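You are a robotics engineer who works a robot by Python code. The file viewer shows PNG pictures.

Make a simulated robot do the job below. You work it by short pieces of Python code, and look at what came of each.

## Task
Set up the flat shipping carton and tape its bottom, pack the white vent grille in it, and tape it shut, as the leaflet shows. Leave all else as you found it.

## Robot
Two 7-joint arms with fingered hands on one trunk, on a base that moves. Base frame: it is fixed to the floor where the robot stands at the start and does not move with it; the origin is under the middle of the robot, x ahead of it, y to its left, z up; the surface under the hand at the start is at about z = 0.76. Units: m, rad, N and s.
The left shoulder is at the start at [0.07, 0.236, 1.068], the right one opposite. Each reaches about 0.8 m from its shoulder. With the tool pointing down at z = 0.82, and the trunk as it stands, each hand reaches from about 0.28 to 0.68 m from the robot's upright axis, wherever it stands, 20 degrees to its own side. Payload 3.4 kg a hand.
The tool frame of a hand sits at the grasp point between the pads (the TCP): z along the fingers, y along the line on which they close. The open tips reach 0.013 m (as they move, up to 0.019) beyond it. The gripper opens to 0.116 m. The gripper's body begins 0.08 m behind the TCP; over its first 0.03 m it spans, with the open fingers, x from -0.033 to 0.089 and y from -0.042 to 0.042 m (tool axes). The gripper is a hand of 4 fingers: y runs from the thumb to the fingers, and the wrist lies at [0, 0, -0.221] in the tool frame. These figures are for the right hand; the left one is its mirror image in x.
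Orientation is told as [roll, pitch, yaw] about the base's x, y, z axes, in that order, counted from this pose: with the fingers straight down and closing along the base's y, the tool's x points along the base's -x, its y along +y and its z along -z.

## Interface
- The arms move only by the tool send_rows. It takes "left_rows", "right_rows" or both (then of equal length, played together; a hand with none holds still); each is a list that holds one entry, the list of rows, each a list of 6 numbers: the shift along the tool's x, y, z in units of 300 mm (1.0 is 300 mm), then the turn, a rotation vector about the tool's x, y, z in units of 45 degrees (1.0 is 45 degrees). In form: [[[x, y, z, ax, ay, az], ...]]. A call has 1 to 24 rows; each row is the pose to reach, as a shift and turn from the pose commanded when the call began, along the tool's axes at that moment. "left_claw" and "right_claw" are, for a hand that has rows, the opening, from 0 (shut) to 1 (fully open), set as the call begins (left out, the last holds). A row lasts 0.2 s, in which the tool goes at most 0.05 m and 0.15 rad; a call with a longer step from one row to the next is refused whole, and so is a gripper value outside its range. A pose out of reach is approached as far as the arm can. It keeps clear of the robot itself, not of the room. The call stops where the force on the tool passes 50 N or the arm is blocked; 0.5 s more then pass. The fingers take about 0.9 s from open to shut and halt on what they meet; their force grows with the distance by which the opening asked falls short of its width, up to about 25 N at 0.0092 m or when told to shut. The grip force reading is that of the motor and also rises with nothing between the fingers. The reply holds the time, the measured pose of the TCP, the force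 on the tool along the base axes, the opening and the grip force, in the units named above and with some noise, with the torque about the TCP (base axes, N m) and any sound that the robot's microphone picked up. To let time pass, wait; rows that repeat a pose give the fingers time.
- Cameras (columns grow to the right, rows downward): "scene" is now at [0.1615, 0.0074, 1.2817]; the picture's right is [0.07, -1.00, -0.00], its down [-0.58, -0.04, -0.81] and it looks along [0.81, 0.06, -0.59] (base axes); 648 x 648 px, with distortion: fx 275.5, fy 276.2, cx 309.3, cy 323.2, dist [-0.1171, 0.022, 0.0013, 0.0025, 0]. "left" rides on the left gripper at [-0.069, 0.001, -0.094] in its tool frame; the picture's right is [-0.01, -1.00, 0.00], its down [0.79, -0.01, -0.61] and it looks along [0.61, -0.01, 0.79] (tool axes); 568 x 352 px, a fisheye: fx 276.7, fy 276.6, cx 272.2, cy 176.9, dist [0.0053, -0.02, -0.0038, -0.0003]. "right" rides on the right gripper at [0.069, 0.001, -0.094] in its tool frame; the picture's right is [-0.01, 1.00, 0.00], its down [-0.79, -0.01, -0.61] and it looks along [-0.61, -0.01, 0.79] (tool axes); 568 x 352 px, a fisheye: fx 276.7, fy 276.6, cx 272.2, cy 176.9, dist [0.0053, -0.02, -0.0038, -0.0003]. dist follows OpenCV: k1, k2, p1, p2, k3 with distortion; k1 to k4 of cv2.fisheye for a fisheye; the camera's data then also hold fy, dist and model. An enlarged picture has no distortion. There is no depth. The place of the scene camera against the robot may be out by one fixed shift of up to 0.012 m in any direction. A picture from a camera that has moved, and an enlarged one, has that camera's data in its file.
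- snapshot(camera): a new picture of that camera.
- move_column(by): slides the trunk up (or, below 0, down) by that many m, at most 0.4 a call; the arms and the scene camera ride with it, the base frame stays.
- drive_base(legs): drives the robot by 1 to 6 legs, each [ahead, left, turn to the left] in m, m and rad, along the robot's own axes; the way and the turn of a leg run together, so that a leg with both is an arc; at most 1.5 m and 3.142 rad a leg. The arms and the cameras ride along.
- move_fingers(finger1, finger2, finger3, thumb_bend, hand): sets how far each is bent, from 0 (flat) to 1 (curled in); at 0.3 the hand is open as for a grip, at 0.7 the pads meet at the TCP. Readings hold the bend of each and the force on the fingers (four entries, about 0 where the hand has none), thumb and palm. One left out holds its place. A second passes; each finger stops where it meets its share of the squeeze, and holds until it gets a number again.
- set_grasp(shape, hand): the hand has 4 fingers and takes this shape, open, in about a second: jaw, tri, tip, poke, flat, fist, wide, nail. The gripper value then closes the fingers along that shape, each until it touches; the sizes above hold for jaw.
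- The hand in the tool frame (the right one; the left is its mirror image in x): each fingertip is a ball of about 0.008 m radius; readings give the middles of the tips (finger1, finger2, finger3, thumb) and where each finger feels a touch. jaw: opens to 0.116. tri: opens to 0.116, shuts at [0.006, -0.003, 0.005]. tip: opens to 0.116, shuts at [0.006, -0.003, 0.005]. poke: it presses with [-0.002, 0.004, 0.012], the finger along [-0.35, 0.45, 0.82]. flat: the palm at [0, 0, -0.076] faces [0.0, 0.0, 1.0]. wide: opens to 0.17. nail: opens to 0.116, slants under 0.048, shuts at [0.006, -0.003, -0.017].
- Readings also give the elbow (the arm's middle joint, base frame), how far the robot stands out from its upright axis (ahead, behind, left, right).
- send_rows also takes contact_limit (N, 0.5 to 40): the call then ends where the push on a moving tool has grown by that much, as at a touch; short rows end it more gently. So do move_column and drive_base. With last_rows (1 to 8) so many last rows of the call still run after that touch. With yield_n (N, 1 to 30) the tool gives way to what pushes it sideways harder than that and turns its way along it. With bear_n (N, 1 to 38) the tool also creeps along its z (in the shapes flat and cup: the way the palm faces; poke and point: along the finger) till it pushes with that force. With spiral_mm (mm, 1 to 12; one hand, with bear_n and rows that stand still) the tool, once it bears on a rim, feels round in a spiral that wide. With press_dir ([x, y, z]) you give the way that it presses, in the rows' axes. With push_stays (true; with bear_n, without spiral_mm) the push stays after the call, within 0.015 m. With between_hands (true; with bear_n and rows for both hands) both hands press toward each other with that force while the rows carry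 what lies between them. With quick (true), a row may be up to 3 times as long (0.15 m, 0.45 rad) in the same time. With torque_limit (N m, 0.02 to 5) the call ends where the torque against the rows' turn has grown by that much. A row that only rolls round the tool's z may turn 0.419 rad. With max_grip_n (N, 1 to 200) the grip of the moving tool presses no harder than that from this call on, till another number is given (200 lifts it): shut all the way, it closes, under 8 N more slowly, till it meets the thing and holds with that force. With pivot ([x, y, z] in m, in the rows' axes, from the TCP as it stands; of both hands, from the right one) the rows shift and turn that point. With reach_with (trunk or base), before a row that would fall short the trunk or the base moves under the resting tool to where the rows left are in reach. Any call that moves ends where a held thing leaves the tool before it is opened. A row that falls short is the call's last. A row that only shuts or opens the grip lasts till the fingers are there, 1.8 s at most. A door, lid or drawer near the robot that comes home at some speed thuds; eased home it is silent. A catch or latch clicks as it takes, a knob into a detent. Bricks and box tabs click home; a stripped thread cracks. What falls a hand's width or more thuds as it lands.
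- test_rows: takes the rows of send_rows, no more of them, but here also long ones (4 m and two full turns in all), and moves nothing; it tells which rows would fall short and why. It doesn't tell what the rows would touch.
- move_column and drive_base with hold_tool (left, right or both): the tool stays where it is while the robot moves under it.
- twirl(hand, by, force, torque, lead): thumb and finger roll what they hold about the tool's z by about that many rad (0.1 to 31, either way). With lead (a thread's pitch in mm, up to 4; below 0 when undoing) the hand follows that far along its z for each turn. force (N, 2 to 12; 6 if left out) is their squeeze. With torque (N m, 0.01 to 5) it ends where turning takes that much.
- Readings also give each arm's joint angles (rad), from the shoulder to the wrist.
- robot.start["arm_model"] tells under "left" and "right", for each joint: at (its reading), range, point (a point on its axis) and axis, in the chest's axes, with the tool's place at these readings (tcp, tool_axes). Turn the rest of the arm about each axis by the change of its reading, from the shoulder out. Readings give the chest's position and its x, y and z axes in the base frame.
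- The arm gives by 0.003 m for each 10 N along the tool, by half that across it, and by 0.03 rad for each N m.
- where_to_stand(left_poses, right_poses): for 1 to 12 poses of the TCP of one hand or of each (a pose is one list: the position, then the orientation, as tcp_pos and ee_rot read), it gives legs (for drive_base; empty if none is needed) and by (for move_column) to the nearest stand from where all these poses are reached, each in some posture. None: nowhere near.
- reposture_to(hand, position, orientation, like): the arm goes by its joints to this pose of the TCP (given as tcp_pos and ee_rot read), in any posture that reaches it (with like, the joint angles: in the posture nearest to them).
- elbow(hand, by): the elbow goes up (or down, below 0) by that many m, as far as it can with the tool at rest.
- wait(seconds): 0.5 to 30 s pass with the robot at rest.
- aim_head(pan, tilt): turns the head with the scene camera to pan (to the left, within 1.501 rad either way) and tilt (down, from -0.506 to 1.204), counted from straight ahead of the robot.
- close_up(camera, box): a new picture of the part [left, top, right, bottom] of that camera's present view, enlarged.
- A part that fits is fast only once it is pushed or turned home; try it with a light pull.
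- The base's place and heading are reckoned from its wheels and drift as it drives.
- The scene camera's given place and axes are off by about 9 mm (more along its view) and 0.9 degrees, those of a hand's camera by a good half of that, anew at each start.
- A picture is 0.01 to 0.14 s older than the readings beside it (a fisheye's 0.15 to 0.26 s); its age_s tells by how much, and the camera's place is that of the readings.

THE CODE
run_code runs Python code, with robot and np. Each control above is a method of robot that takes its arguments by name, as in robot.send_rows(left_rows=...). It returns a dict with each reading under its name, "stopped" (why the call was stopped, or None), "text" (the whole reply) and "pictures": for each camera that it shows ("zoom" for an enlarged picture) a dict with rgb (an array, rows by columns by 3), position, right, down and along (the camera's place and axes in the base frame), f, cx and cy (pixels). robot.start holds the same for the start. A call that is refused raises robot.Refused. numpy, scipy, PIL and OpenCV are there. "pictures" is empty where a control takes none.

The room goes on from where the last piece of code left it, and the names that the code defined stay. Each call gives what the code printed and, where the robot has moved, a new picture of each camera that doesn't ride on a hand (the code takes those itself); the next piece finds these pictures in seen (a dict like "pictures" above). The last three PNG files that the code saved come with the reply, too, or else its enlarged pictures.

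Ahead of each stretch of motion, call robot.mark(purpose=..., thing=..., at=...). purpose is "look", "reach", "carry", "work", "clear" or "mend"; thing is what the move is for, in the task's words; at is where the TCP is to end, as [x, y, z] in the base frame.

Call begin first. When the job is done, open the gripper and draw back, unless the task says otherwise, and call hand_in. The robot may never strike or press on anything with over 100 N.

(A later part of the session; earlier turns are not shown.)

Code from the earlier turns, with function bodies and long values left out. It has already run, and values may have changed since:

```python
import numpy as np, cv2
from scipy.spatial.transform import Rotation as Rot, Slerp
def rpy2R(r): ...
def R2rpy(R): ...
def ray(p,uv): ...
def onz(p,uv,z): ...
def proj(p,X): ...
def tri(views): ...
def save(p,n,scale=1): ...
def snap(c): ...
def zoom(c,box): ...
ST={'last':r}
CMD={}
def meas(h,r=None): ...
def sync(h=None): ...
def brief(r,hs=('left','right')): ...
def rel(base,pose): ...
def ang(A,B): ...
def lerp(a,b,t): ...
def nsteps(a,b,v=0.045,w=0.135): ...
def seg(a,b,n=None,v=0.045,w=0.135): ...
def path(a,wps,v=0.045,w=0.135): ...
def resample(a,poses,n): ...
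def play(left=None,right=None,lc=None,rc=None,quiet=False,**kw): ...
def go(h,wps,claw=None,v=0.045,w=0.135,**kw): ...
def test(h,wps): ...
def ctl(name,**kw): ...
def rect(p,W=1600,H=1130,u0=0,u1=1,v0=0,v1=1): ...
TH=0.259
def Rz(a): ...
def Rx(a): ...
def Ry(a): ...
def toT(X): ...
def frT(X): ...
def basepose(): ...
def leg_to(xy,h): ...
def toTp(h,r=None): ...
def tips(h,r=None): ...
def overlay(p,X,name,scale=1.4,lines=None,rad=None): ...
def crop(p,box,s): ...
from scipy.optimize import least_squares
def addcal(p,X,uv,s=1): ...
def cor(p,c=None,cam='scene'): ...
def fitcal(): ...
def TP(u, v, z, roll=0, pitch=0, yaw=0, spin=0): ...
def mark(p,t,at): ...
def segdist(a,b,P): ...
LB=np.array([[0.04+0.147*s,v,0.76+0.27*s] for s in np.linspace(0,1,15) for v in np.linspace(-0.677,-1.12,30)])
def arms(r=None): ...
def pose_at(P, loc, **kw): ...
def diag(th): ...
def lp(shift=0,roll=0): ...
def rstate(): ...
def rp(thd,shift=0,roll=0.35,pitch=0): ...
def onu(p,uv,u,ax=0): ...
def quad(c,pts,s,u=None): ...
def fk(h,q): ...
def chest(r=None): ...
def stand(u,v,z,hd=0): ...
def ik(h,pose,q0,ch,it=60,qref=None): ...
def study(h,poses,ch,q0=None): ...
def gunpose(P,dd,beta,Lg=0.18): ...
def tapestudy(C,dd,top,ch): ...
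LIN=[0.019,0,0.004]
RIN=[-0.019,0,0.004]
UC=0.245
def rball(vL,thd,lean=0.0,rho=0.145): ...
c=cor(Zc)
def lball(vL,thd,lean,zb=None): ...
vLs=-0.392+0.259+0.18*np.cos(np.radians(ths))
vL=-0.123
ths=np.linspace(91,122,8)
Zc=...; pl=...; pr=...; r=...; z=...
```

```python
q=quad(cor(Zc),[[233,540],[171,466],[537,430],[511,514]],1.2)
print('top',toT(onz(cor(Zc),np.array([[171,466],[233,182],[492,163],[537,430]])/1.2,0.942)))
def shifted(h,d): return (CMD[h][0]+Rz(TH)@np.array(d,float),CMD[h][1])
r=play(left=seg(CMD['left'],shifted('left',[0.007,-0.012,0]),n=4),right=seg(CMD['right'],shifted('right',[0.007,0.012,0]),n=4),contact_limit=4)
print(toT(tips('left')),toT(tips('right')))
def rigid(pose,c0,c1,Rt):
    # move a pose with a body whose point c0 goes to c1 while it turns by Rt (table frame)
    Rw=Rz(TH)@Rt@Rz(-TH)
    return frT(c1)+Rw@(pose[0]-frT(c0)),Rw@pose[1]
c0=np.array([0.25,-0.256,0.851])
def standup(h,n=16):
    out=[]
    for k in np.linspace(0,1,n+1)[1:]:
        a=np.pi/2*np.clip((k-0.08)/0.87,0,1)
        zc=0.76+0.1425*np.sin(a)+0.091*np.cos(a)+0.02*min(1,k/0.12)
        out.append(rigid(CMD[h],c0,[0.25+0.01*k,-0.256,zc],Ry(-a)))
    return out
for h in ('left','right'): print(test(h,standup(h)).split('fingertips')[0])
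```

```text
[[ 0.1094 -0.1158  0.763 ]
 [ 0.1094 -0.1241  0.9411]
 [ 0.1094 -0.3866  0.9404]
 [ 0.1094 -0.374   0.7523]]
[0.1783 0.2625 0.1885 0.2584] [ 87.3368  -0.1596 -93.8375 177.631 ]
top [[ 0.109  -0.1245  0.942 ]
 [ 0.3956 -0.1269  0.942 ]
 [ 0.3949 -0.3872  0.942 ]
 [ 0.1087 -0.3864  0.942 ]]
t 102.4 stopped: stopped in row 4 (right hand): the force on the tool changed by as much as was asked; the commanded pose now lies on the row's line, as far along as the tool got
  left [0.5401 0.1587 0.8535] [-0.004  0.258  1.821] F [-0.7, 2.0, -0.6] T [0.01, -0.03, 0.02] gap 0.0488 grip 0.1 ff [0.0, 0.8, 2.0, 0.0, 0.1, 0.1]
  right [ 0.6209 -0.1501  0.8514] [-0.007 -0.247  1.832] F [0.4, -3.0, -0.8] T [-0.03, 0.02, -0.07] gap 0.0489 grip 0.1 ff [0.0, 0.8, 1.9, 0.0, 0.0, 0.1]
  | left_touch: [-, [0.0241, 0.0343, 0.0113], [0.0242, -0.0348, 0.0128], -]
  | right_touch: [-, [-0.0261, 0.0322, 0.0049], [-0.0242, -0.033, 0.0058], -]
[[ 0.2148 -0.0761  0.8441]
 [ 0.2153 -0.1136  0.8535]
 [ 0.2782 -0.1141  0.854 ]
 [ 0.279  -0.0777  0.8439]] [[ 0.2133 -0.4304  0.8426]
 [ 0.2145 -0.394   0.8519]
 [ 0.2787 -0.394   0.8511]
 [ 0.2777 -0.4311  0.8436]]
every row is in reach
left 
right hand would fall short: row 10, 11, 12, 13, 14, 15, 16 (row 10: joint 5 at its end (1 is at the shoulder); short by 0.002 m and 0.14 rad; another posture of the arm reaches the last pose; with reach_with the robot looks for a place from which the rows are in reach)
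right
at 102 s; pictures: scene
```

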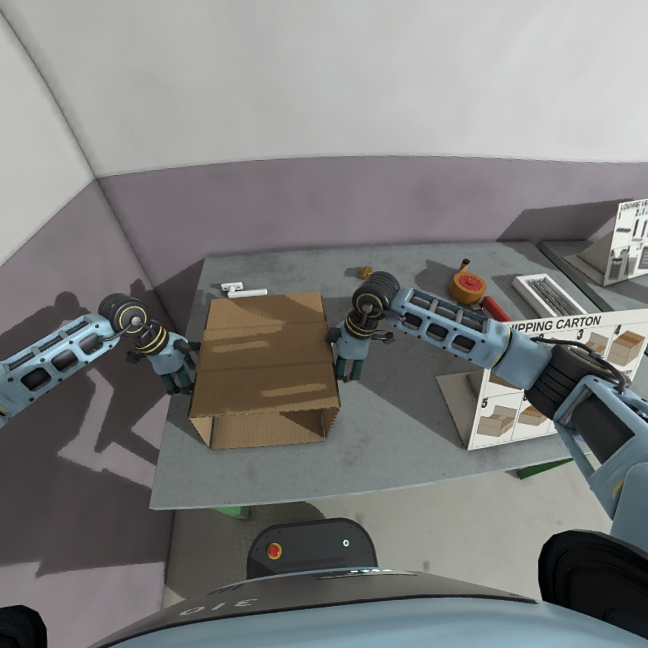

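```python
def locpt(h,loc): return toT(CMD[h][0]+CMD[h][1]@np.array(loc))
PL=locpt('left',LIN);PR=locpt('right',RIN);print(PL,PR)
def standup(h,lean1,n=16,yaw=0,du=0.01,dv=0,dz=0.02):
    out=[]
    for k in np.linspace(0,1,n+1)[1:]:
        a=np.pi/2*np.clip((k-0.08)/0.87,0,1)
        zc=0.76+0.1425*np.sin(a)+0.091*np.cos(a)+dz*min(1,k/0.12)
        ln=0.25+(lean1-0.25)*min(1,k/0.6)
        b=pose_at(PL,LIN,roll=-ln,spin=np.pi/2) if h=='left' else pose_at(PR,RIN,roll=ln,spin=np.pi/2)
        out.append(rigid(b,c0,[0.25+du*k,-0.256+dv*k,zc],Rz(yaw*k)@Ry(-a)))
    return out
for ln in (0.5,0.7,0.9):
    for yw in (0,0.3):
        print(ln,yw,test('right',standup('right',ln,yaw=yw)).split('fingertips')[0][:150].replace('\n',' '),'||',test('left',standup('left',0.25+yw,yaw=yw)).split('fingertips')[0][:100].replace('\n',' '))
study('right',standup('right',0.8)[1::3],chest())
```

```text
[ 0.2467 -0.1134  0.8545] [ 0.2458 -0.3939  0.8522]
0.5 0 every row is in reach right  || every row is in reach left 
0.5 0.3 every row is in reach right  || every row is in reach left 
0.7 0 every row is in reach right  || every row is in reach left 
0.7 0.3 every row is in reach right  || every row is in reach left 
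0.9 0 every row is in reach right  || every row is in reach left 
0.9 0.3 every row is in reach right  || every row is in reach left 
r tcp [ 0.247 -0.413  0.88 ] err 0.000 0.00 q [ 0.98  0.76 -1.22  1.76 -1.83  1.24  0.88] el [ 0.03 -0.72  1.1 ] wr [ 0.23 -0.49  1.09] dL 0.110
r tcp [ 0.251 -0.412  0.915] err 0.000 0.00 q [ 0.89  0.98 -1.19  2.03 -1.99  0.88  0.87] el [-0.02 -0.76  1.11] wr [ 0.17 -0.53  1.09] dL 0.124
r tcp [ 0.258 -0.411  0.935] err 0.000 0.00 q [ 0.72  1.11 -1.15  2.1  -2.15  0.46  0.72] el [-0.05 -0.78  1.11] wr [ 0.14 -0.55  1.06] dL 0.120
r tcp [ 0.264 -0.41   0.94 ] err 0.000 0.00 q [ 0.35  1.05 -0.87  2.05 -2.16  0.19  0.29] el [-0.09 -0.78  1.07] wr [ 0.13 -0.57  1.01] dL 0.109
r tcp [ 0.268 -0.41   0.928] err 0.000 0.00 q [ 0.55  1.06 -1.27  1.92 -1.84 -0.31 -0.28] el [-0.07 -0.78  1.08] wr [ 0.11 -0.57  0.95] dL 0.096
at 102 s; pictures: scene
```

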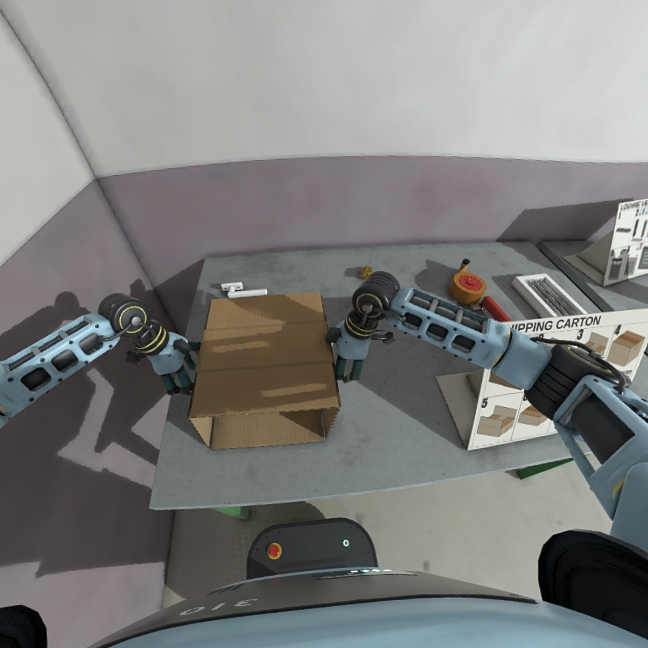

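```python
for yw in (0.7,0.9):
  for du,dv in ((-0.02,0.04),(0.0,0.03)):
    for ll in (0.7,1.0):
        print(yw,du,dv,ll,test('right',standup('right',0.4,yaw=yw,du=du,dv=dv)).split('fingertips')[0][:110].replace('\n',' '),'||',test('left',standup('left',ll,yaw=yw,du=du,dv=dv)).split('fingertips')[0][:170].replace('\n',' '))
study('right',standup('right',0.35,yaw=0.85,du=-0.01,dv=0.04)[3::3],chest())
study('left',standup('left',1.0,yaw=0.85,du=-0.01,dv=0.04)[3::3],chest())
```

```text
0.7 -0.02 0.04 0.7 every row is in reach right  || left hand would fall short: row 11 (row 11: joint 4 at its end (1 is at the shoulder); short by 0.009 m and 0.122 rad; another posture of the arm reaches the last pose; w
0.7 -0.02 0.04 1.0 every row is in reach right  || every row is in reach left 
0.7 0.0 0.03 0.7 every row is in reach right  || every row is in reach left 
0.7 0.0 0.03 1.0 every row is in reach right  || every row is in reach left 
0.9 -0.02 0.04 0.7 every row is in reach right  || left hand would fall short: row 8, 9, 10, 11, 12, 13, 14, 15, 16 (row 8: joint 4, 5 at its end (1 is at the shoulder); short by 0.01 m and 0.122 rad; another posture of t
0.9 -0.02 0.04 1.0 every row is in reach right  || every row is in reach left 
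0.9 0.0 0.03 0.7 every row is in reach right  || left hand would fall short: row 8, 9, 10, 11, 12, 13, 14, 15, 16 (row 8: joint 4, 5 at its end (1 is at the shoulder); short by 0.007 m and 0.105 rad; another posture of 
0.9 0.0 0.03 1.0 every row is in reach right  || every row is in reach left 
r tcp [ 0.277 -0.4    0.908] err 0.000 0.00 q [ 1.03  0.73 -1.22  1.79 -1.95  1.21  0.72] el [ 0.04 -0.71  1.1 ] wr [ 0.23 -0.48  1.11] dL 0.122
r tcp [ 0.3   -0.386  0.935] err 0.000 0.00 q [ 0.97  0.83 -1.19  1.89 -2.05  0.9   0.52] el [ 0.02 -0.73  1.1 ] wr [ 0.21 -0.5   1.1 ] dL 0.121
r tcp [ 0.322 -0.367  0.945] err 0.000 0.00 q [ 0.86  0.85 -1.17  1.82 -1.94  0.5   0.1 ] el [ 0.   -0.74  1.09] wr [ 0.21 -0.52  1.06] dL 0.100
r tcp [ 0.342 -0.344  0.936] err 0.000 0.00 q [ 0.66  0.7  -1.02  1.55 -1.    0.36 -1.2 ] el [-0.01 -0.71  1.04] wr [ 0.24 -0.53  0.99] dL 0.080
r tcp [ 0.359 -0.318  0.918] err 0.000 0.00 q [ 0.65  0.41 -0.91  1.07 -0.53  0.76 -1.94] el [ 0.01 -0.64  1.01] wr [ 0.28 -0.52  0.92] dL 0.091
l tcp [ 0.211 -0.089  0.906] err 0.000 0.00 q [ 0.82  1.42 -1.21  2.13 -1.7   0.7   0.76] el [-0.1   0.19  1.17] wr [0.13 0.01 1.08] dL 0.593
l tcp [ 0.19  -0.09   0.931] err 0.000 0.00 q [ 1.21  1.65 -1.84  2.35 -2.68  0.17  1.48] el [-0.16  0.2   1.2 ] wr [0.05 0.02 1.05] dL 0.589
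l tcp [ 0.17  -0.093  0.941] err 0.000 0.00 q [ 0.63  1.66 -1.56  2.38 -1.35 -0.51 -0.24] el [-0.16  0.2   1.2 ] wr [-0.01  0.02  1.01] dL 0.585
l tcp [ 0.149 -0.097  0.935] err 0.000 0.00 q [ 0.4   1.48 -1.58  2.38 -1.35 -0.99 -0.71] el [-0.14  0.19  1.16] wr [-0.06 -0.03  0.96] dL 0.580
l tcp [ 0.129 -0.105  0.919] err 0.000 0.00 q [ 0.24  1.25 -1.57  2.27 -1.45 -1.31 -1.02] el [-0.13  0.17  1.1 ] wr [-0.09 -0.07  0.92] dL 0.572
at 102 s; pictures: scene
```

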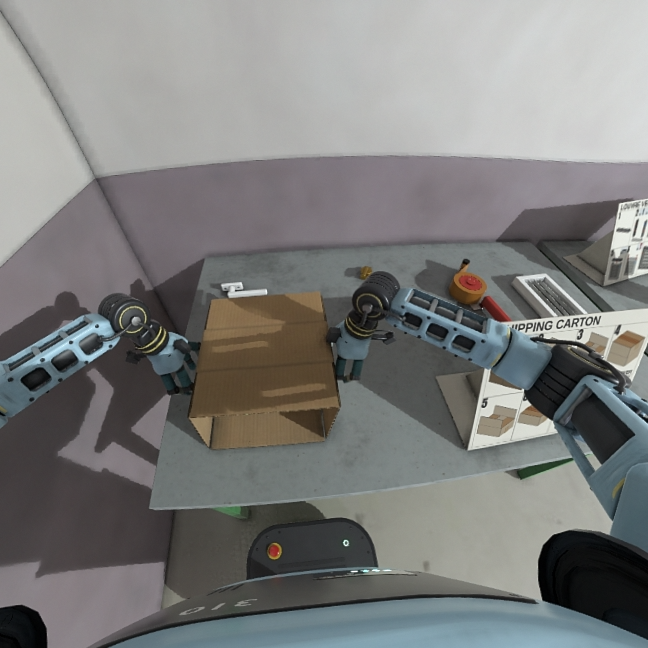

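```python
pl=standup('left',0.3,n=18,du=0.005,dz=0.016);pr=standup('right',0.55,n=18,du=0.005,dz=0.016)
print(test('left',pl).split('fingertips')[0],test('right',pr).split('fingertips')[0])
study('left',pl[2::5],chest())
mark('carry','carton',pr[-1][0])
r=play(left=[CMD['left']]*2+pl,right=[CMD['right']]*2+pr,bear_n=5,between_hands=True);arms()
z=zoom('scene',[130,200,430,500]);save(z,'b.png',1.2);Zc=z
```

```text
every row is in reach
left  every row is in reach
right 
l tcp [ 0.247 -0.094  0.89 ] err 0.000 0.00 q [ 0.96  1.06 -1.17  1.86 -1.79  1.22  0.7 ] el [-0.03  0.15  1.13] wr [ 0.21 -0.04  1.1 ] dL 0.595
l tcp [ 0.248 -0.094  0.935] err 0.000 0.00 q [ 0.84  1.35 -1.18  2.25 -2.29  0.79  0.98] el [-0.09  0.18  1.16] wr [ 0.12 -0.03  1.1 ] dL 0.591
l tcp [ 0.251 -0.094  0.941] err 0.000 0.00 q [-0.41  0.27  0.09  2.3  -2.55  0.74 -0.17] el [-0.24 -0.    0.96] wr [ 0.06 -0.03  1.03] dL 0.591
l tcp [ 0.253 -0.094  0.915] err 0.000 0.00 q [-0.04  1.11 -0.83  2.   -1.5  -0.69 -0.82] el [-0.15  0.16  1.07] wr [ 0.04 -0.03  0.92] dL 0.594
t 105.6 stopped: None
  left [0.5427 0.1603 0.9403] [-0.936  0.179  1.591] F [-1.6, 5.5, -0.6] T [0.06, -0.02, -0.01] gap 0.0487 grip 0.1 ff [0.0, 3.0, 2.1, 0.0, 0.0, 0.1]
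  right [ 0.6314 -0.1483  0.938 ] [-1.026 -0.309  2.29 ] F [0.9, -4.1, -1.2] T [-0.07, -0.03, 0.08] gap 0.049 grip 0.0 ff [0.0, 4.0, 1.2, 0.0, 0.0, 0.1]
  | left_touch: [-, [0.0233, 0.0346, 0.0128], [0.0236, -0.0348, 0.0128], -]
  | right_touch: [-, [-0.0238, 0.036, 0.0134], [-0.0232, -0.0366, 0.0139], -]
  left tcp [ 0.2498 -0.0932  0.9403] wrist [ 0.0824 -0.0284  1.0693] elbow [-0.1124  0.1898  1.1662] leaflet d 0.592 q [0.679, 1.429, -1.182, 2.332, -2.866, 0.616, 1.332]
  right tcp [ 0.2565 -0.4142  0.938 ] wrist [ 0.1026 -0.5294  1.0471] elbow [-0.0728 -0.7808  1.0818] leaflet d 0.151 q [0.504, 1.066, -1.016, 2.234, -2.84, 0.6, 1.124]
at 106 s; pictures: scene, b.png
```

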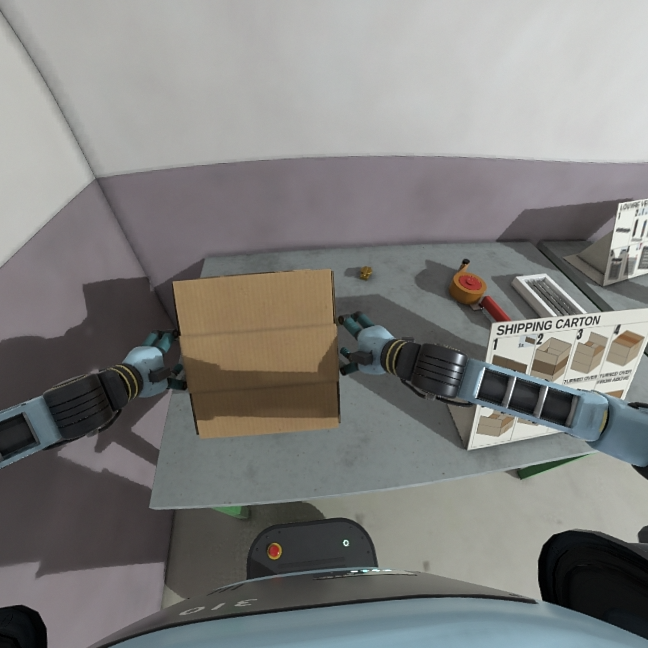

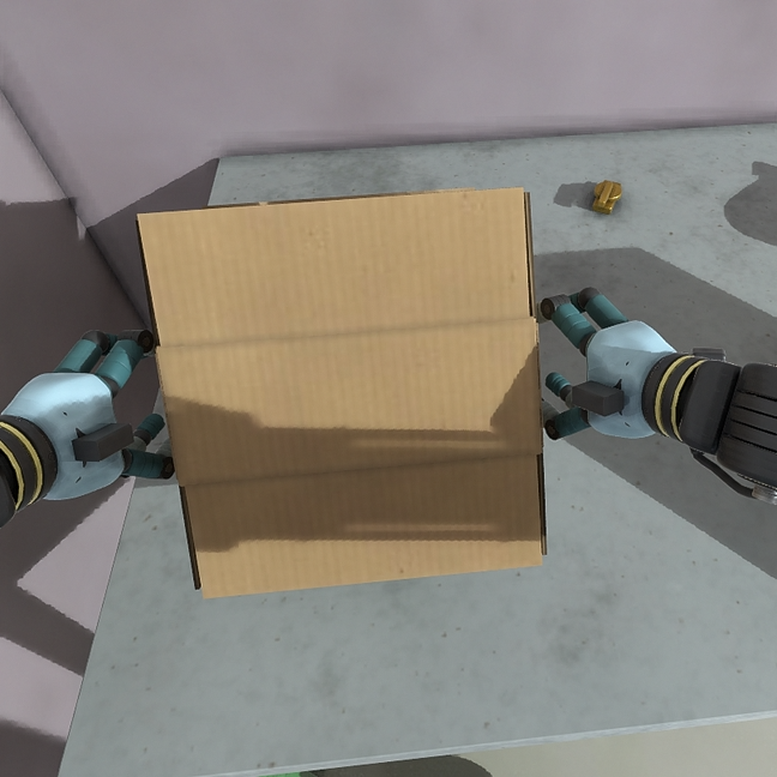

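```python
print([l for l in r['text'].split('\n') if 'short' in l or 'row' in l])
print('wall',toT(onz(cor(seen['scene']),[[161,590],[174,513]],0.0)))
def ik2(h,pose,q0,ch,sw=None):
    # IK that keeps the elbow's swivel as in q0
    cp,cR=ch;P=cR.T@(pose[0]-cp);RR=cR.T@pose[1];q=np.array(q0,float)
    def swiv(q):
        p,R,pts,ax=fk(h,q);s,e,w=pts[1],pts[3],pts[5];n=(w-s)/np.linalg.norm(w-s)
        dn=np.array([0,0,-1.]);dn=dn-n*(dn@n);dn/=np.linalg.norm(dn);o=np.cross(n,dn)*(1 if h=='left' else -1)
        return np.arctan2((e-s)@o,(e-s)@dn)
    if sw is None: sw=swiv(q)
    def res(x):
        p,R,pts,ax=fk(h,x)
        return np.r_[P-p,0.25*Rot.from_matrix(RR@R.T).as_rotvec(),0.1*(swiv(x)-sw),1e-4*(x-q)]
    x=least_squares(res,q).x;p,R,pts,ax=fk(h,x)
    return x,np.linalg.norm(P-p),sw,toT(cp+cR@pts[3]),toT(cp+cR@pts[5])
def study2(h,poses,ch=None,q0=None,sw=None,every=1):
    ch=ch or chest();q=np.array(ST['last'][h+'_joint angles'] if q0 is None else q0)
    for i,ps in enumerate(poses):
        q,ep,s,el,w=ik2(h,ps,q,ch,sw)
        if i%every==every-1 or i==len(poses)-1: print(h[0],i,'tcp',np.round(toT(ps[0]),3),'err %.3f sw %.2f'%(ep,s),'q',np.round(q,2),'el',np.round(el,2),'wr',np.round(w,2),'dL %.3f'%min(segdist(w,el,LB),segdist(w,toT(ps[0]),LB)))
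    return q
sync()
PLn=locpt('left',LIN);PRn=locpt('right',RIN);print(PLn,PRn,np.linalg.norm(PLn-PRn))
zl=Rz(-TH)@CMD['left'][1][:,2];a_now=np.arctan2(zl[0],-zl[2]);print(np.degrees(a_now))
def cont(h,ln0,ln1,umax,uend,n=16):
    out=[];Pn=PLn if h=='left' else PRn;cn=(PLn+PRn)/2
    for k in np.linspace(0,1,n+1)[1:]:
        a=a_now+(np.pi/2-a_now)*np.clip((k-0.25)/0.7,0,1)
        zc=0.76+0.1425*np.sin(a)+0.091*np.cos(a)+0.016
        ln=ln0+(ln1-ln0)*min(1,k/0.35)
        u=cn[0]+(umax-cn[0])*min(1,k/0.35)+(uend-umax)*np.clip((k-0.6)/0.4,0,1)
        P=Pn+[u-cn[0],0,zc-cn[2]]
        out.append(pose_at(P,LIN,roll=-ln,pitch=-a,spin=np.pi/2) if h=='left' else pose_at(P,RIN,roll=ln,pitch=-a,spin=np.pi/2))
    return out
for um,l1,l2 in ((0.33,0.6,0.75),):
    study2('left',cont('left',0.3,l1,um,um-0.03),every=2);study2('right',cont('right',0.55,l2,um,um-0.03),every=2)
```

```text
['left hand out of reach, approached as far as the arm can: row 13 (row 13: joint 5 at its end (1 is at the shoulder); short by 0.001 m and 0.035 rad)']
wall [[-0.2036  0.293   0.    ]
 [ 0.0698  0.2807  0.    ]]
[ 0.2484 -0.1125  0.9413] [ 0.2512 -0.3959  0.9418] 0.2833998471220346
52.38645932214102
l 1 tcp [ 0.28  -0.093  0.942] err 0.000 sw 1.61 q [ 0.75  1.38 -1.2   2.16 -2.6   0.42  1.08] el [-0.1   0.18  1.16] wr [ 0.12 -0.01  1.07] dL 0.597
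l 3 tcp [ 0.31  -0.094  0.941] err 0.000 sw 1.61 q [ 0.87  1.31 -1.28  1.98 -2.11  0.28  0.61] el [-0.08  0.18  1.15] wr [0.16 0.01 1.06] dL 0.602
l 5 tcp [ 0.335 -0.095  0.941] err 0.000 sw 1.61 q [ 0.85  1.25 -1.28  1.84 -1.44  0.13 -0.16] el [-0.07  0.17  1.14] wr [0.18 0.03 1.03] dL 0.607
l 7 tcp [ 0.335 -0.095  0.94 ] err 0.000 sw 1.61 q [ 0.74  1.24 -1.23  1.83 -0.05  0.03 -1.66] el [-0.08  0.17  1.13] wr [0.17 0.03 1.01] dL 0.608
l 9 tcp [ 0.334 -0.095  0.937] err 0.000 sw 1.61 q [ 0.65  1.22 -1.18  1.81  1.1   0.14 -2.92] el [-0.08  0.17  1.12] wr [0.16 0.03 0.99] dL 0.608
l 11 tcp [ 0.325 -0.095  0.931] err 0.000 sw 1.61 q [ 0.52  1.2  -1.12  1.79  1.12  0.29 -3.07] el [-0.09  0.17  1.11] wr [0.15 0.03 0.97] dL 0.606
l 13 tcp [ 0.315 -0.095  0.924] err 0.000 sw 1.61 q [ 0.43  1.16 -1.09  1.75  1.06  0.43 -3.13] el [-0.09  0.16  1.09] wr [0.13 0.03 0.94] dL 0.605
l 15 tcp [ 0.306 -0.095  0.918] err 0.000 sw 1.61 q [ 0.37  1.13 -1.06  1.72  1.02  0.52 -3.17] el [-0.1   0.16  1.08] wr [0.12 0.03 0.92] dL 0.603
r 1 tcp [ 0.286 -0.414  0.94 ] err 0.000 sw 1.27 q [ 0.58  1.02 -1.    2.08 -2.49  0.51  0.84] el [-0.06 -0.77  1.08] wr [ 0.14 -0.54  1.05] dL 0.122
r 3 tcp [ 0.316 -0.413  0.939] err 0.000 sw 1.27 q [ 0.65  0.96 -1.02  1.92 -2.16  0.42  0.52] el [-0.04 -0.76  1.08] wr [ 0.18 -0.55  1.04] dL 0.096
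r 5 tcp [ 0.34  -0.413  0.94 ] err 0.000 sw 1.27 q [ 0.66  0.92 -1.03  1.79 -1.9   0.28  0.16] el [-0.03 -0.75  1.07] wr [ 0.2  -0.56  1.02] dL 0.077
r 7 tcp [ 0.341 -0.413  0.939] err 0.000 sw 1.27 q [ 0.62  0.91 -1.03  1.79 -1.96  0.16  0.1 ] el [-0.04 -0.75  1.06] wr [ 0.19 -0.56  1.01] dL 0.078
r 9 tcp [ 0.339 -0.413  0.936] err 0.000 sw 1.27 q [ 0.57  0.9  -1.04  1.77 -1.9   0.04 -0.08] el [-0.04 -0.75  1.06] wr [ 0.18 -0.56  0.99] dL 0.078
r 11 tcp [ 0.33  -0.413  0.931] err 0.000 sw 1.27 q [ 0.51  0.89 -1.04  1.76 -2.15 -0.1   0.04] el [-0.05 -0.75  1.05] wr [ 0.17 -0.56  0.96] dL 0.079
r 13 tcp [ 0.321 -0.413  0.924] err 0.000 sw 1.27 q [ 0.45  0.88 -1.05  1.72 -2.22 -0.24 -0.01] el [-0.06 -0.75  1.04] wr [ 0.16 -0.56  0.94] dL 0.079
r 15 tcp [ 0.311 -0.413  0.919] err 0.000 sw 1.27 q [ 0.41  0.87 -1.05  1.7  -2.26 -0.33 -0.05] el [-0.07 -0.74  1.03] wr [ 0.15 -0.56  0.92] dL 0.080
at 106 s; pictures: none, as the robot has not moved
```

```python
def cont2(h,ln0,umax,uend,q5t,n=16):
    out=[];Pn=PLn if h=='left' else PRn;cn=(PLn+PRn)/2;q=np.array(ST['last'][h+'_joint angles']);q50=q[4];ch=chest();ln=ln0
    for k in np.linspace(0,1,n+1)[1:]:
        a=a_now+(np.pi/2-a_now)*np.clip((k-0.25)/0.7,0,1)
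        zc=0.76+0.1425*np.sin(a)+0.091*np.cos(a)+0.016
        u=cn[0]+(umax-cn[0])*min(1,k/0.35)+(uend-umax)*np.clip((k-0.6)/0.4,0,1)
        P=Pn+[u-cn[0],0,zc-cn[2]]
        f=lambda l: pose_at(P,LIN,roll=-l,pitch=-a,spin=np.pi/2) if h=='left' else pose_at(P,RIN,roll=l,pitch=-a,spin=np.pi/2)
        tq=q50+(q5t-q50)*min(1,k/0.35)
        def e(l):
            x=ik2(h,f(l),q,ch)[0];return np.sin(x[5])*np.sin(x[4]-tq)
        for _ in range(4):
            e0=e(ln);ln-=np.clip(e0/((e(ln+0.01)-e0)/0.01),-0.1,0.1)
        q=ik2(h,f(ln),q,ch)[0];out.append(f(ln));print('%.2f'%ln,end=' ')
    print();return out
pl=cont2('left',0.3,0.33,0.31,-2.0);pr=cont2('right',0.55,0.33,0.31,-2.1)
study2('left',pl,every=2);study2('right',pr,every=2)
print(test('left',pl).split('fingertips')[0],test('right',pr).split('fingertips')[0])
```

```text
0.37 0.42 0.46 0.48 0.53 0.56 0.57 0.58 0.59 0.60 0.60 0.60 0.59 0.58 0.56 0.56 
0.54 0.58 0.62 0.65 0.69 0.72 0.73 0.74 0.74 0.75 0.75 0.74 0.74 0.73 0.71 0.71 
l 1 tcp [ 0.28  -0.094  0.942] err 0.000 sw 1.61 q [ 0.73  1.38 -1.17  2.15 -2.56  0.4   1.04] el [-0.1   0.18  1.16] wr [ 0.12 -0.    1.06] dL 0.597
l 3 tcp [ 0.31  -0.094  0.941] err 0.000 sw 1.61 q [ 0.89  1.31 -1.3   2.01 -2.25  0.31  0.75] el [-0.08  0.18  1.15] wr [0.15 0.01 1.06] dL 0.602
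l 5 tcp [ 0.334 -0.094  0.941] err 0.000 sw 1.61 q [ 0.86  1.25 -1.29  1.87 -2.    0.14  0.41] el [-0.07  0.17  1.14] wr [0.17 0.02 1.04] dL 0.608
l 7 tcp [ 0.335 -0.094  0.94 ] err 0.000 sw 1.61 q [ 0.75  1.24 -1.23  1.85 -2.   -0.    0.29] el [-0.08  0.17  1.13] wr [0.17 0.03 1.02] dL 0.608
l 9 tcp [ 0.334 -0.095  0.937] err 0.000 sw 1.61 q [ 0.65  1.22 -1.19  1.81 -2.   -0.14  0.18] el [-0.08  0.17  1.12] wr [0.16 0.03 0.99] dL 0.608
l 11 tcp [ 0.328 -0.095  0.931] err 0.000 sw 1.61 q [ 0.55  1.19 -1.14  1.78 -2.   -0.28  0.06] el [-0.09  0.16  1.11] wr [0.15 0.03 0.97] dL 0.607
l 13 tcp [ 0.322 -0.094  0.924] err 0.000 sw 1.61 q [ 0.47  1.15 -1.13  1.74 -2.   -0.43 -0.06] el [-0.09  0.16  1.09] wr [0.14 0.03 0.94] dL 0.607
l 15 tcp [ 0.315 -0.094  0.918] err 0.000 sw 1.61 q [ 0.42  1.12 -1.13  1.71 -2.   -0.53 -0.13] el [-0.09  0.16  1.08] wr [0.13 0.02 0.92] dL 0.606
r 1 tcp [ 0.286 -0.414  0.94 ] err 0.000 sw 1.27 q [ 0.6   1.01 -1.02  2.1  -2.58  0.55  0.93] el [-0.05 -0.77  1.08] wr [ 0.14 -0.54  1.05] dL 0.128
r 3 tcp [ 0.315 -0.413  0.94 ] err 0.000 sw 1.27 q [ 0.66  0.96 -1.03  1.95 -2.31  0.46  0.67] el [-0.04 -0.76  1.08] wr [ 0.18 -0.55  1.05] dL 0.103
r 5 tcp [ 0.34  -0.413  0.94 ] err 0.000 sw 1.27 q [ 0.67  0.92 -1.04  1.82 -2.1   0.29  0.36] el [-0.03 -0.75  1.07] wr [ 0.2  -0.56  1.03] dL 0.083
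r 7 tcp [ 0.34  -0.413  0.939] err 0.000 sw 1.27 q [ 0.62  0.91 -1.04  1.8  -2.1   0.17  0.24] el [-0.04 -0.75  1.07] wr [ 0.19 -0.56  1.01] dL 0.080
r 9 tcp [ 0.34  -0.413  0.936] err 0.000 sw 1.27 q [ 0.57  0.9  -1.04  1.77 -2.1   0.04  0.12] el [-0.04 -0.75  1.06] wr [ 0.18 -0.56  0.99] dL 0.078
r 11 tcp [ 0.334 -0.413  0.931] err 0.000 sw 1.27 q [ 0.52  0.89 -1.04  1.75 -2.1  -0.1  -0.  ] el [-0.05 -0.75  1.05] wr [ 0.17 -0.56  0.96] dL 0.078
r 13 tcp [ 0.327 -0.413  0.924] err 0.000 sw 1.27 q [ 0.47  0.87 -1.06  1.71 -2.1  -0.24 -0.12] el [-0.06 -0.74  1.04] wr [ 0.16 -0.56  0.94] dL 0.080
r 15 tcp [ 0.321 -0.413  0.919] err 0.000 sw 1.27 q [ 0.45  0.85 -1.08  1.69 -2.1  -0.34 -0.2 ] el [-0.06 -0.74  1.03] wr [ 0.15 -0.56  0.92] dL 0.081
every row is in reach
left  every row is in reach
right
at 106 s; pictures: scene
```

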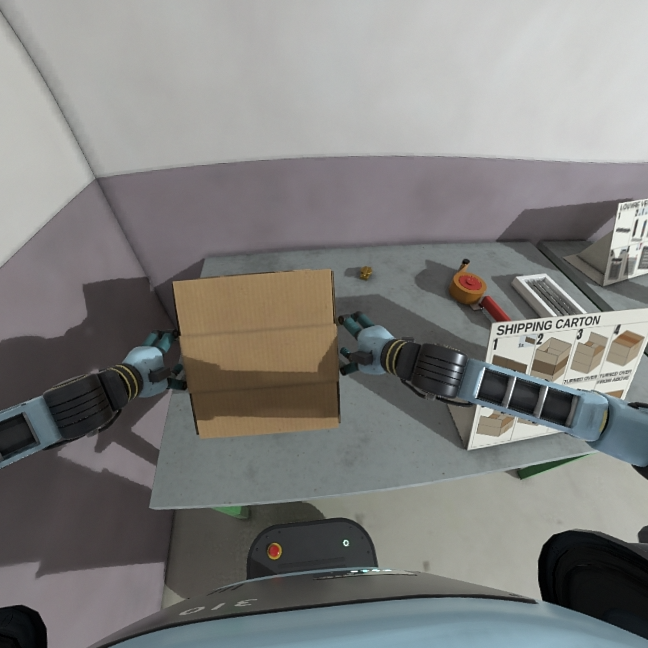

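```python
_brief=brief
def brief(r,hs=('left','right')):
    _brief(r,hs)
    for l in r['text'].split('\n'):
        if 'reach' in l or 'short' in l: print('  !',l)
mark('carry','carton',pr[-1][0])
r=play(left=pl,right=pr,bear_n=5,between_hands=True);arms()
z=zoom('scene',[130,180,430,480]);save(z,'b.png',1.2);Zc=z
```

```text
t 109.4 stopped: None
  left [0.606  0.1744 0.9199] [-1.572 -0.001  1.271] F [-0.7, 2.9, 1.4] T [0.02, 0.05, -0.02] gap 0.0486 grip 0.1 ff [0.1, 2.5, 0.2, 0.0, 0.0, 0.1]
  right [ 0.6924 -0.1292  0.9182] [-1.575  0.001  2.55 ] F [0.7, -2.5, 0.5] T [-0.01, 0.02, 0.01] gap 0.0487 grip 0.0 ff [0.0, 1.4, 1.2, 0.0, 0.0, 0.0]
  | left_touch: [-, [0.0229, 0.0324, 0.0134], -, -]
  | right_touch: [-, [-0.0229, 0.0348, 0.0139], [-0.023, -0.0355, 0.0129], -]
  left tcp [ 0.3146 -0.0958  0.9199] wrist [0.1272 0.0214 0.9196] elbow [-0.1209  0.1434  1.0516] leaflet d 0.604 q [0.129, 1.025, -0.733, 1.731, -2.297, -0.4, 0.038]
  right tcp [ 0.3203 -0.4114  0.9182] wrist [ 0.1542 -0.5571  0.9173] elbow [-0.0863 -0.7245  1.0086] leaflet d 0.087 q [0.253, 0.759, -0.81, 1.696, -2.625, -0.23, 0.194]
at 109 s; pictures: scene, b.png
```

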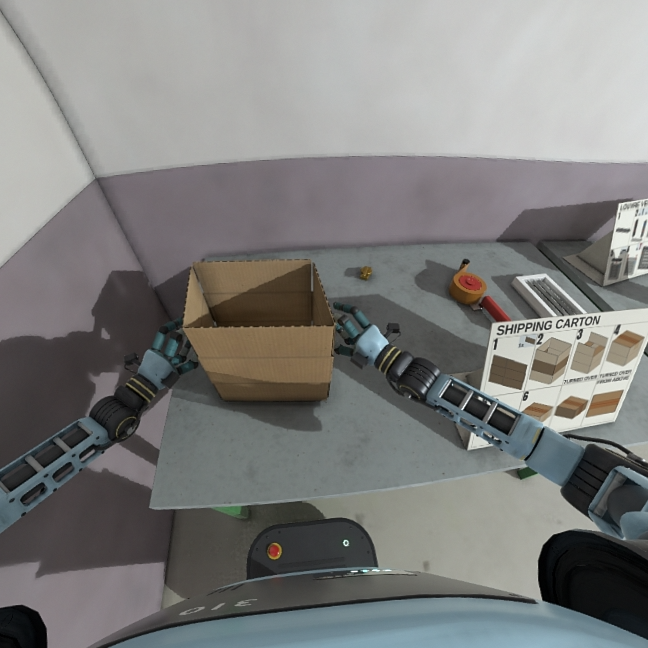

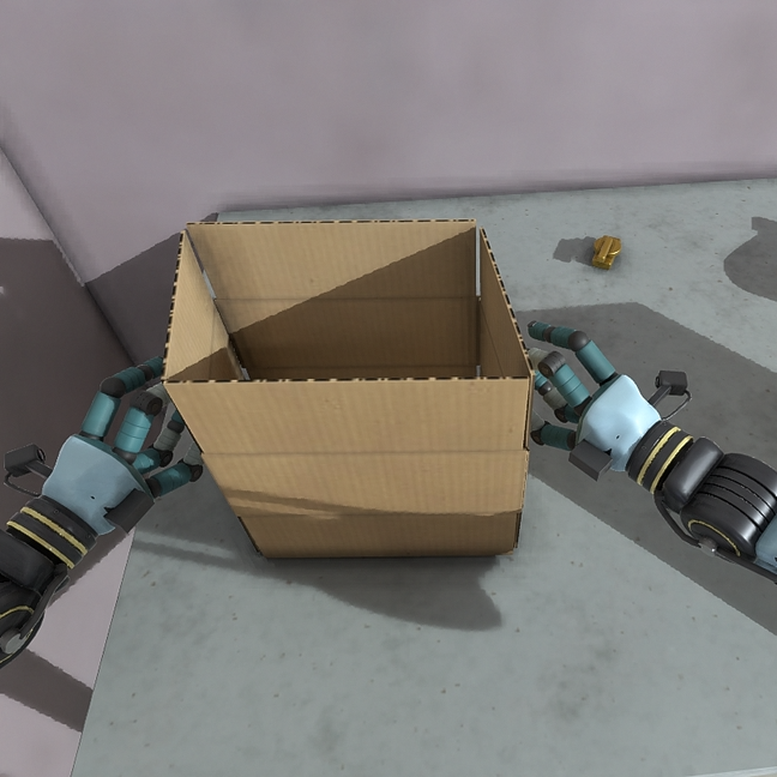

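```python
c=cor(Zc)
print('bottom',toT(onz(c,np.array([[263,556],[514,553]])/1.2,0.761)))
print('top',toT(onz(c,np.array([[164,380],[186,223],[477,221],[531,376]])/1.2,1.046)))
sync()
PLn=locpt('left',LIN);PRn=locpt('right',RIN);print(PLn,PRn,np.linalg.norm(PLn-PRn))
def yawpath(h,yw,C1,l0,l1,n=10,lift=0.008):
    out=[];Pn=PLn if h=='left' else PRn;cn=(PLn+PRn)/2
    for k in np.linspace(0,1,n+1)[1:]:
        ln=l0+(l1-l0)*k
        b=pose_at(Pn,LIN,roll=-ln,pitch=-np.pi/2,spin=np.pi/2) if h=='left' else pose_at(Pn,RIN,roll=ln,pitch=-np.pi/2,spin=np.pi/2)
        cc=cn+k*(np.array([*C1,cn[2]])-cn);cc[2]+=lift*min(1,k*5)
        out.append(rigid(b,cn,cc,Rz(yw*k)))
    return out
for C1,ll,lr in (((0.25,-0.235),1.1,0.28),((0.24,-0.22),1.2,0.28)):
    pl=yawpath('left',0.82,C1,0.56,ll);pr=yawpath('right',0.82,C1,0.71,lr)
    study2('left',pl,every=2);study2('right',pr,every=2)
    print(test('left',pl).split('fingertips')[0],test('right',pr).split('fingertips')[0])
```

```text
bottom [[ 0.2294 -0.1338  0.761 ]
 [ 0.206  -0.3908  0.761 ]]
top [[ 0.2264 -0.1374  1.046 ]
 [ 0.4082 -0.1192  1.046 ]
 [ 0.3825 -0.3722  1.046 ]
 [ 0.2027 -0.391   1.046 ]]
[ 0.3079 -0.114   0.9199] [ 0.3108 -0.3944  0.9182] 0.28047189116222615
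l 1 tcp [ 0.279 -0.094  0.928] err 0.000 sw 1.40 q [-0.1   1.06 -0.57  1.89 -2.07 -0.39 -0.24] el [-0.15  0.15  1.06] wr [0.08 0.01 0.93] dL 0.598
l 3 tcp [ 0.244 -0.095  0.928] err 0.000 sw 1.40 q [-0.32  1.06 -0.45  2.02 -1.9  -0.44 -0.48] el [-0.18  0.15  1.06] wr [0.04 0.   0.93] dL 0.590
l 5 tcp [ 0.21  -0.101  0.928] err 0.000 sw 1.40 q [-0.49  1.06 -0.4   2.12 -1.79 -0.52 -0.67] el [-0.21  0.15  1.07] wr [ 0.01 -0.02  0.93] dL 0.580
l 7 tcp [ 0.178 -0.109  0.928] err 0.000 sw 1.40 q [-0.59  1.07 -0.43  2.21 -1.71 -0.65 -0.83] el [-0.22  0.15  1.07] wr [-0.03 -0.04  0.93] dL 0.569
l 9 tcp [ 0.148 -0.121  0.928] err 0.000 sw 1.40 q [-0.54  1.12 -0.63  2.27 -1.64 -0.84 -0.96] el [-0.21  0.16  1.08] wr [-0.06 -0.06  0.93] dL 0.556
r 1 tcp [ 0.332 -0.405  0.926] err 0.000 sw 1.06 q [ 0.33  0.73 -0.82  1.62 -3.03 -0.26  0.63] el [-0.07 -0.72  1.01] wr [ 0.18 -0.56  0.93] dL 0.077
r 3 tcp [ 0.344 -0.394  0.926] err 0.000 sw 1.06 q [ 0.41  0.69 -0.85  1.52 -3.28 -0.35  0.89] el [-0.05 -0.71  1.01] wr [ 0.2  -0.56  0.93] dL 0.070
r 5 tcp [ 0.354 -0.38   0.926] err 0.000 sw 1.06 q [ 0.5   0.64 -0.9   1.41 -3.39 -0.44  1.02] el [-0.03 -0.7   1.01] wr [ 0.22 -0.56  0.93] dL 0.067
r 7 tcp [ 0.363 -0.362  0.926] err 0.000 sw 1.06 q [ 0.58  0.58 -0.94  1.29 -3.45 -0.53  1.08] el [-0.01 -0.68  1.02] wr [ 0.25 -0.55  0.93] dL 0.069
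r 9 tcp [ 0.369 -0.342  0.926] err 0.000 sw 1.06 q [ 0.67  0.51 -0.99  1.17 -3.49 -0.63  1.12] el [ 0.01 -0.66  1.02] wr [ 0.27 -0.54  0.93] dL 0.076
every row is in reach
left  every row is in reach
right 
l 1 tcp [ 0.277 -0.091  0.928] err 0.000 sw 1.40 q [-0.13  1.06 -0.53  1.88 -2.19 -0.38 -0.12] el [-0.16  0.15  1.06] wr [0.09 0.02 0.93] dL 0.600
l 3 tcp [ 0.24  -0.09   0.928] err 0.000 sw 1.40 q [-0.38  1.04 -0.36  2.   -2.13 -0.4  -0.26] el [-0.19  0.15  1.06] wr [0.04 0.01 0.93] dL 0.595
l 5 tcp [ 0.205 -0.092  0.928] err 0.000 sw 1.40 q [-0.6   1.01 -0.23  2.1  -2.1  -0.43 -0.38] el [-0.22  0.15  1.07] wr [0.01 0.   0.93] dL 0.589
l 7 tcp [ 0.171 -0.098  0.928] err 0.000 sw 1.40 q [-0.77  0.96 -0.17  2.19 -2.09 -0.47 -0.48] el [-0.25  0.14  1.07] wr [-0.03 -0.01  0.93] dL 0.581
l 9 tcp [ 0.14  -0.106  0.928] err 0.000 sw 1.40 q [-0.9   0.91 -0.16  2.25 -2.09 -0.52 -0.57] el [-0.28  0.13  1.08] wr [-0.07 -0.02  0.93] dL 0.571
r 1 tcp [ 0.33  -0.402  0.926] err 0.000 sw 1.06 q [ 0.33  0.73 -0.83  1.63 -3.   -0.25  0.59] el [-0.07 -0.72  1.01] wr [ 0.17 -0.56  0.93] dL 0.080
r 3 tcp [ 0.34  -0.388  0.926] err 0.000 sw 1.06 q [ 0.41  0.69 -0.87  1.54 -3.24 -0.33  0.85] el [-0.05 -0.71  1.01] wr [ 0.2  -0.56  0.93] dL 0.074
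r 5 tcp [ 0.348 -0.371  0.926] err 0.000 sw 1.06 q [ 0.49  0.65 -0.91  1.44 -3.36 -0.41  0.98] el [-0.03 -0.7   1.01] wr [ 0.22 -0.55  0.93] dL 0.073
r 7 tcp [ 0.355 -0.35   0.926] err 0.000 sw 1.06 q [ 0.58  0.59 -0.97  1.33 -3.43 -0.49  1.05] el [-0.01 -0.68  1.02] wr [ 0.24 -0.54  0.93] dL 0.076
r 9 tcp [ 0.359 -0.327  0.926] err 0.000 sw 1.06 q [ 0.65  0.52 -1.02  1.22 -3.46 -0.57  1.1 ] el [ 0.   -0.66  1.02] wr [ 0.26 -0.52  0.93] dL 0.084
every row is in reach
left  every row is in reach
right
at 109 s; pictures: scene
```

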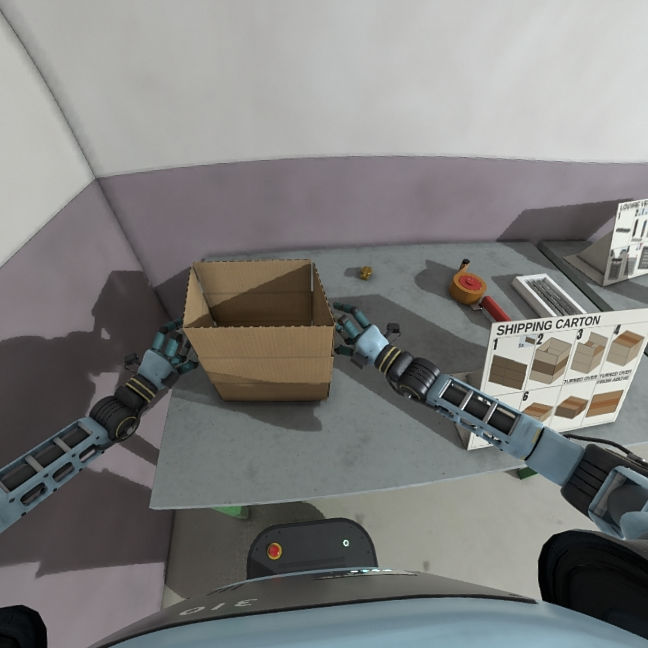

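```python
pl=yawpath('left',0.95,(0.24,-0.22),0.56,1.28,n=13,lift=0.012);pr=yawpath('right',0.95,(0.24,-0.22),0.71,0.12,n=13,lift=0.012)
study2('left',pl,every=3);study2('right',pr,every=3,sw=1.45)
mark('carry','carton',pr[-1][0])
r=ctl('elbow',hand='right',by=0.055);brief(r);arms()
print(test('left',pl).split('fingertips')[0],test('right',pr).split('fingertips')[0])
```

```text
l 2 tcp [ 0.267 -0.091  0.932] err 0.000 sw 1.40 q [-0.2   1.06 -0.48  1.94 -2.11 -0.38 -0.22] el [-0.17  0.15  1.06] wr [0.07 0.02 0.93] dL 0.597
l 5 tcp [ 0.221 -0.093  0.932] err 0.000 sw 1.40 q [-0.5   1.04 -0.3   2.08 -2.   -0.43 -0.42] el [-0.21  0.15  1.07] wr [0.02 0.   0.93] dL 0.589
l 8 tcp [ 0.178 -0.101  0.932] err 0.000 sw 1.40 q [-0.72  1.   -0.23  2.2  -1.94 -0.5  -0.6 ] el [-0.24  0.15  1.07] wr [-0.03 -0.01  0.93] dL 0.577
l 11 tcp [ 0.139 -0.115  0.932] err 0.000 sw 1.40 q [-0.83  1.   -0.28  2.28 -1.88 -0.62 -0.77] el [-0.26  0.15  1.08] wr [-0.07 -0.04  0.93] dL 0.562
l 12 tcp [ 0.127 -0.12   0.932] err 0.000 sw 1.40 q [-0.84  1.02 -0.34  2.3  -1.86 -0.69 -0.83] el [-0.26  0.15  1.09] wr [-0.08 -0.05  0.93] dL 0.557
r 2 tcp [ 0.336 -0.399  0.93 ] err 0.000 sw 1.45 q [ 0.73  0.86 -1.37  1.62 -2.07 -0.41 -0.07] el [-0.02 -0.74  1.06] wr [ 0.18 -0.56  0.93] dL 0.070
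r 5 tcp [ 0.35 -0.38  0.93] err 0.000 sw 1.45 q [ 0.8   0.78 -1.4   1.5  -2.34 -0.42  0.22] el [-0.   -0.72  1.06] wr [ 0.21 -0.55  0.93] dL 0.066
r 8 tcp [ 0.361 -0.355  0.93 ] err 0.000 sw 1.45 q [ 0.87  0.69 -1.44  1.37 -2.54 -0.46  0.44] el [ 0.02 -0.7   1.06] wr [ 0.23 -0.54  0.93] dL 0.069
r 11 tcp [ 0.368 -0.324  0.93 ] err 0.000 sw 1.45 q [ 0.93  0.58 -1.48  1.24 -2.68 -0.52  0.6 ] el [ 0.04 -0.68  1.06] wr [ 0.26 -0.52  0.93] dL 0.078
r 12 tcp [ 0.37  -0.313  0.93 ] err 0.000 sw 1.45 q [ 0.94  0.55 -1.49  1.2  -2.72 -0.54  0.65] el [ 0.04 -0.67  1.06] wr [ 0.26 -0.51  0.93] dL 0.083
t 110.8 stopped: None
  left [0.6063 0.1743 0.9196] [-1.572  0.001  1.269] F [-0.8, 2.4, 0.1] T [0.08, 0.01, 0.02] gap 0.0492 grip 0.1 ff [0.1, 2.4, 0.2, 0.1, 0.0, 0.0]
  right [ 0.6918 -0.1298  0.9187] [-1.572  0.003  2.549] F [0.1, -1.8, 0.4] T [-0.02, 0.0, -0.01] gap 0.0483 grip 0.0 ff [0.0, 1.7, 0.1, 0.0, 0.1, 0.1]
  | left_touch: [-, [0.0226, 0.0373, 0.0127], -, -]
  | right_touch: [-, [-0.0229, 0.0352, 0.0131], -, -]
  left tcp [ 0.3148 -0.0959  0.9196] wrist [0.1277 0.0216 0.9193] elbow [-0.1222  0.1464  1.0538] leaflet d 0.604 q [0.131, 1.025, -0.735, 1.73, -2.299, -0.398, 0.04]
  right tcp [ 0.3196 -0.4118  0.9187] wrist [ 0.1533 -0.5574  0.9184] elbow [-0.0418 -0.7513  1.0586] leaflet d 0.078 q [0.618, 0.901, -1.306, 1.696, -1.892, -0.435, -0.311]
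every row is in reach
left  every row is in reach
right
at 111 s; pictures: scene
```

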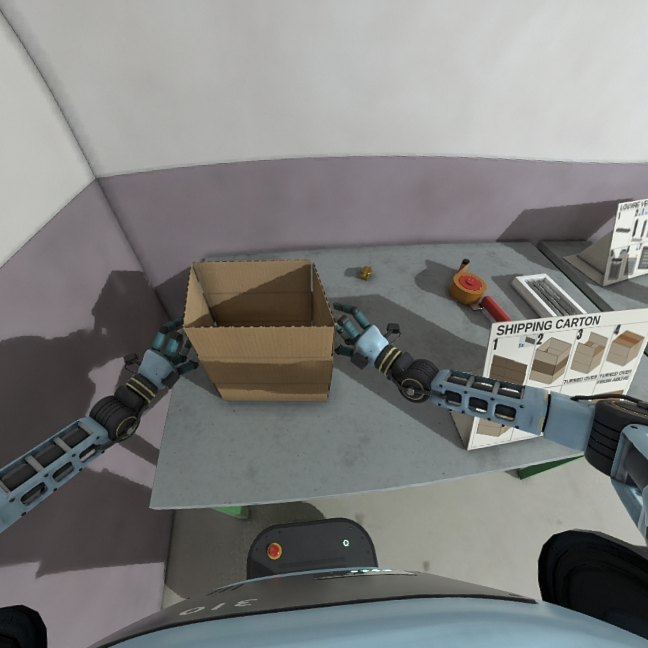

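```python
r=play(left=seg(CMD['left'],shifted('left',[0,0,-0.016]),n=2),right=seg(CMD['right'],shifted('right',[0,0,-0.015]),n=2),quiet=True)
PLn=locpt('left',LIN);PRn=locpt('right',RIN)
def yawpath(h,yw,C1,l0,l1,n=10,lift=0.008):
    out=[];Pn=PLn if h=='left' else PRn;cn=(PLn+PRn)/2
    for k in np.linspace(0,1,n+1)[1:]:
        ln=l0+(l1-l0)*k
        b=pose_at(Pn,LIN,roll=-ln,pitch=-np.pi/2,spin=np.pi/2) if h=='left' else pose_at(Pn,RIN,roll=ln,pitch=-np.pi/2,spin=np.pi/2)
        cc=cn+np.array([k,min(1,2*k),0])*(np.array([*C1,cn[2]])-cn);cc[2]+=lift*min(1,k*5,(1-k)*5)
        out.append(rigid(b,cn,cc,Rz(yw*k)))
    return out
pl=yawpath('left',0.95,(0.24,-0.22),0.56,1.28,n=14);pr=yawpath('right',0.95,(0.24,-0.22),0.71,0.12,n=14)
r=play(left=[CMD['left']]+pl,right=[CMD['right']]+pr,bear_n=5,between_hands=True);arms()
z=zoom('scene',[120,200,420,500]);save(z,'b.png',1.2);Zc=z
```

```text
t 115.4 stopped: None
  left [0.4339 0.0975 0.9045] [-1.576  0.004  1.498] F [-7.4, 4.4, 2.1] T [-0.02, 0.01, -0.12] gap 0.0492 grip 0.1 ff [0.0, 4.7, 3.8, 0.0, 0.0, 0.1]
  right [ 0.7099 -0.0184  0.9056] [-1.57  -0.004  2.912] F [7.7, -5.7, 1.5] T [-0.02, 0.05, 0.55] gap 0.049 grip 0.1 ff [0.0, 2.9, 2.3, 0.1, 0.0, 3.7]
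  | left_touch: [-, [0.0231, 0.0349, 0.0127], [0.0225, -0.0376, 0.0147], -]
  | right_touch: [-, [-0.0261, 0.0383, -0.0134], [-0.0265, -0.041, -0.0158], -]
  left tcp [ 0.1285 -0.126   0.9045] wrist [-0.0804 -0.054   0.9034] elbow [-0.2527  0.1366  1.0635] leaflet d 0.551 q [-0.728, 0.96, -0.457, 2.19, -1.943, -0.709, -0.775]
  right tcp [ 0.3656 -0.3087  0.9056] wrist [ 0.2619 -0.5039  0.9058] elbow [ 0.0641 -0.6506  1.0817] leaflet d 0.089 q [1.072, 0.483, -1.792, 1.11, -2.363, -0.665, 0.454]
at 115 s; pictures: scene, b.png
```

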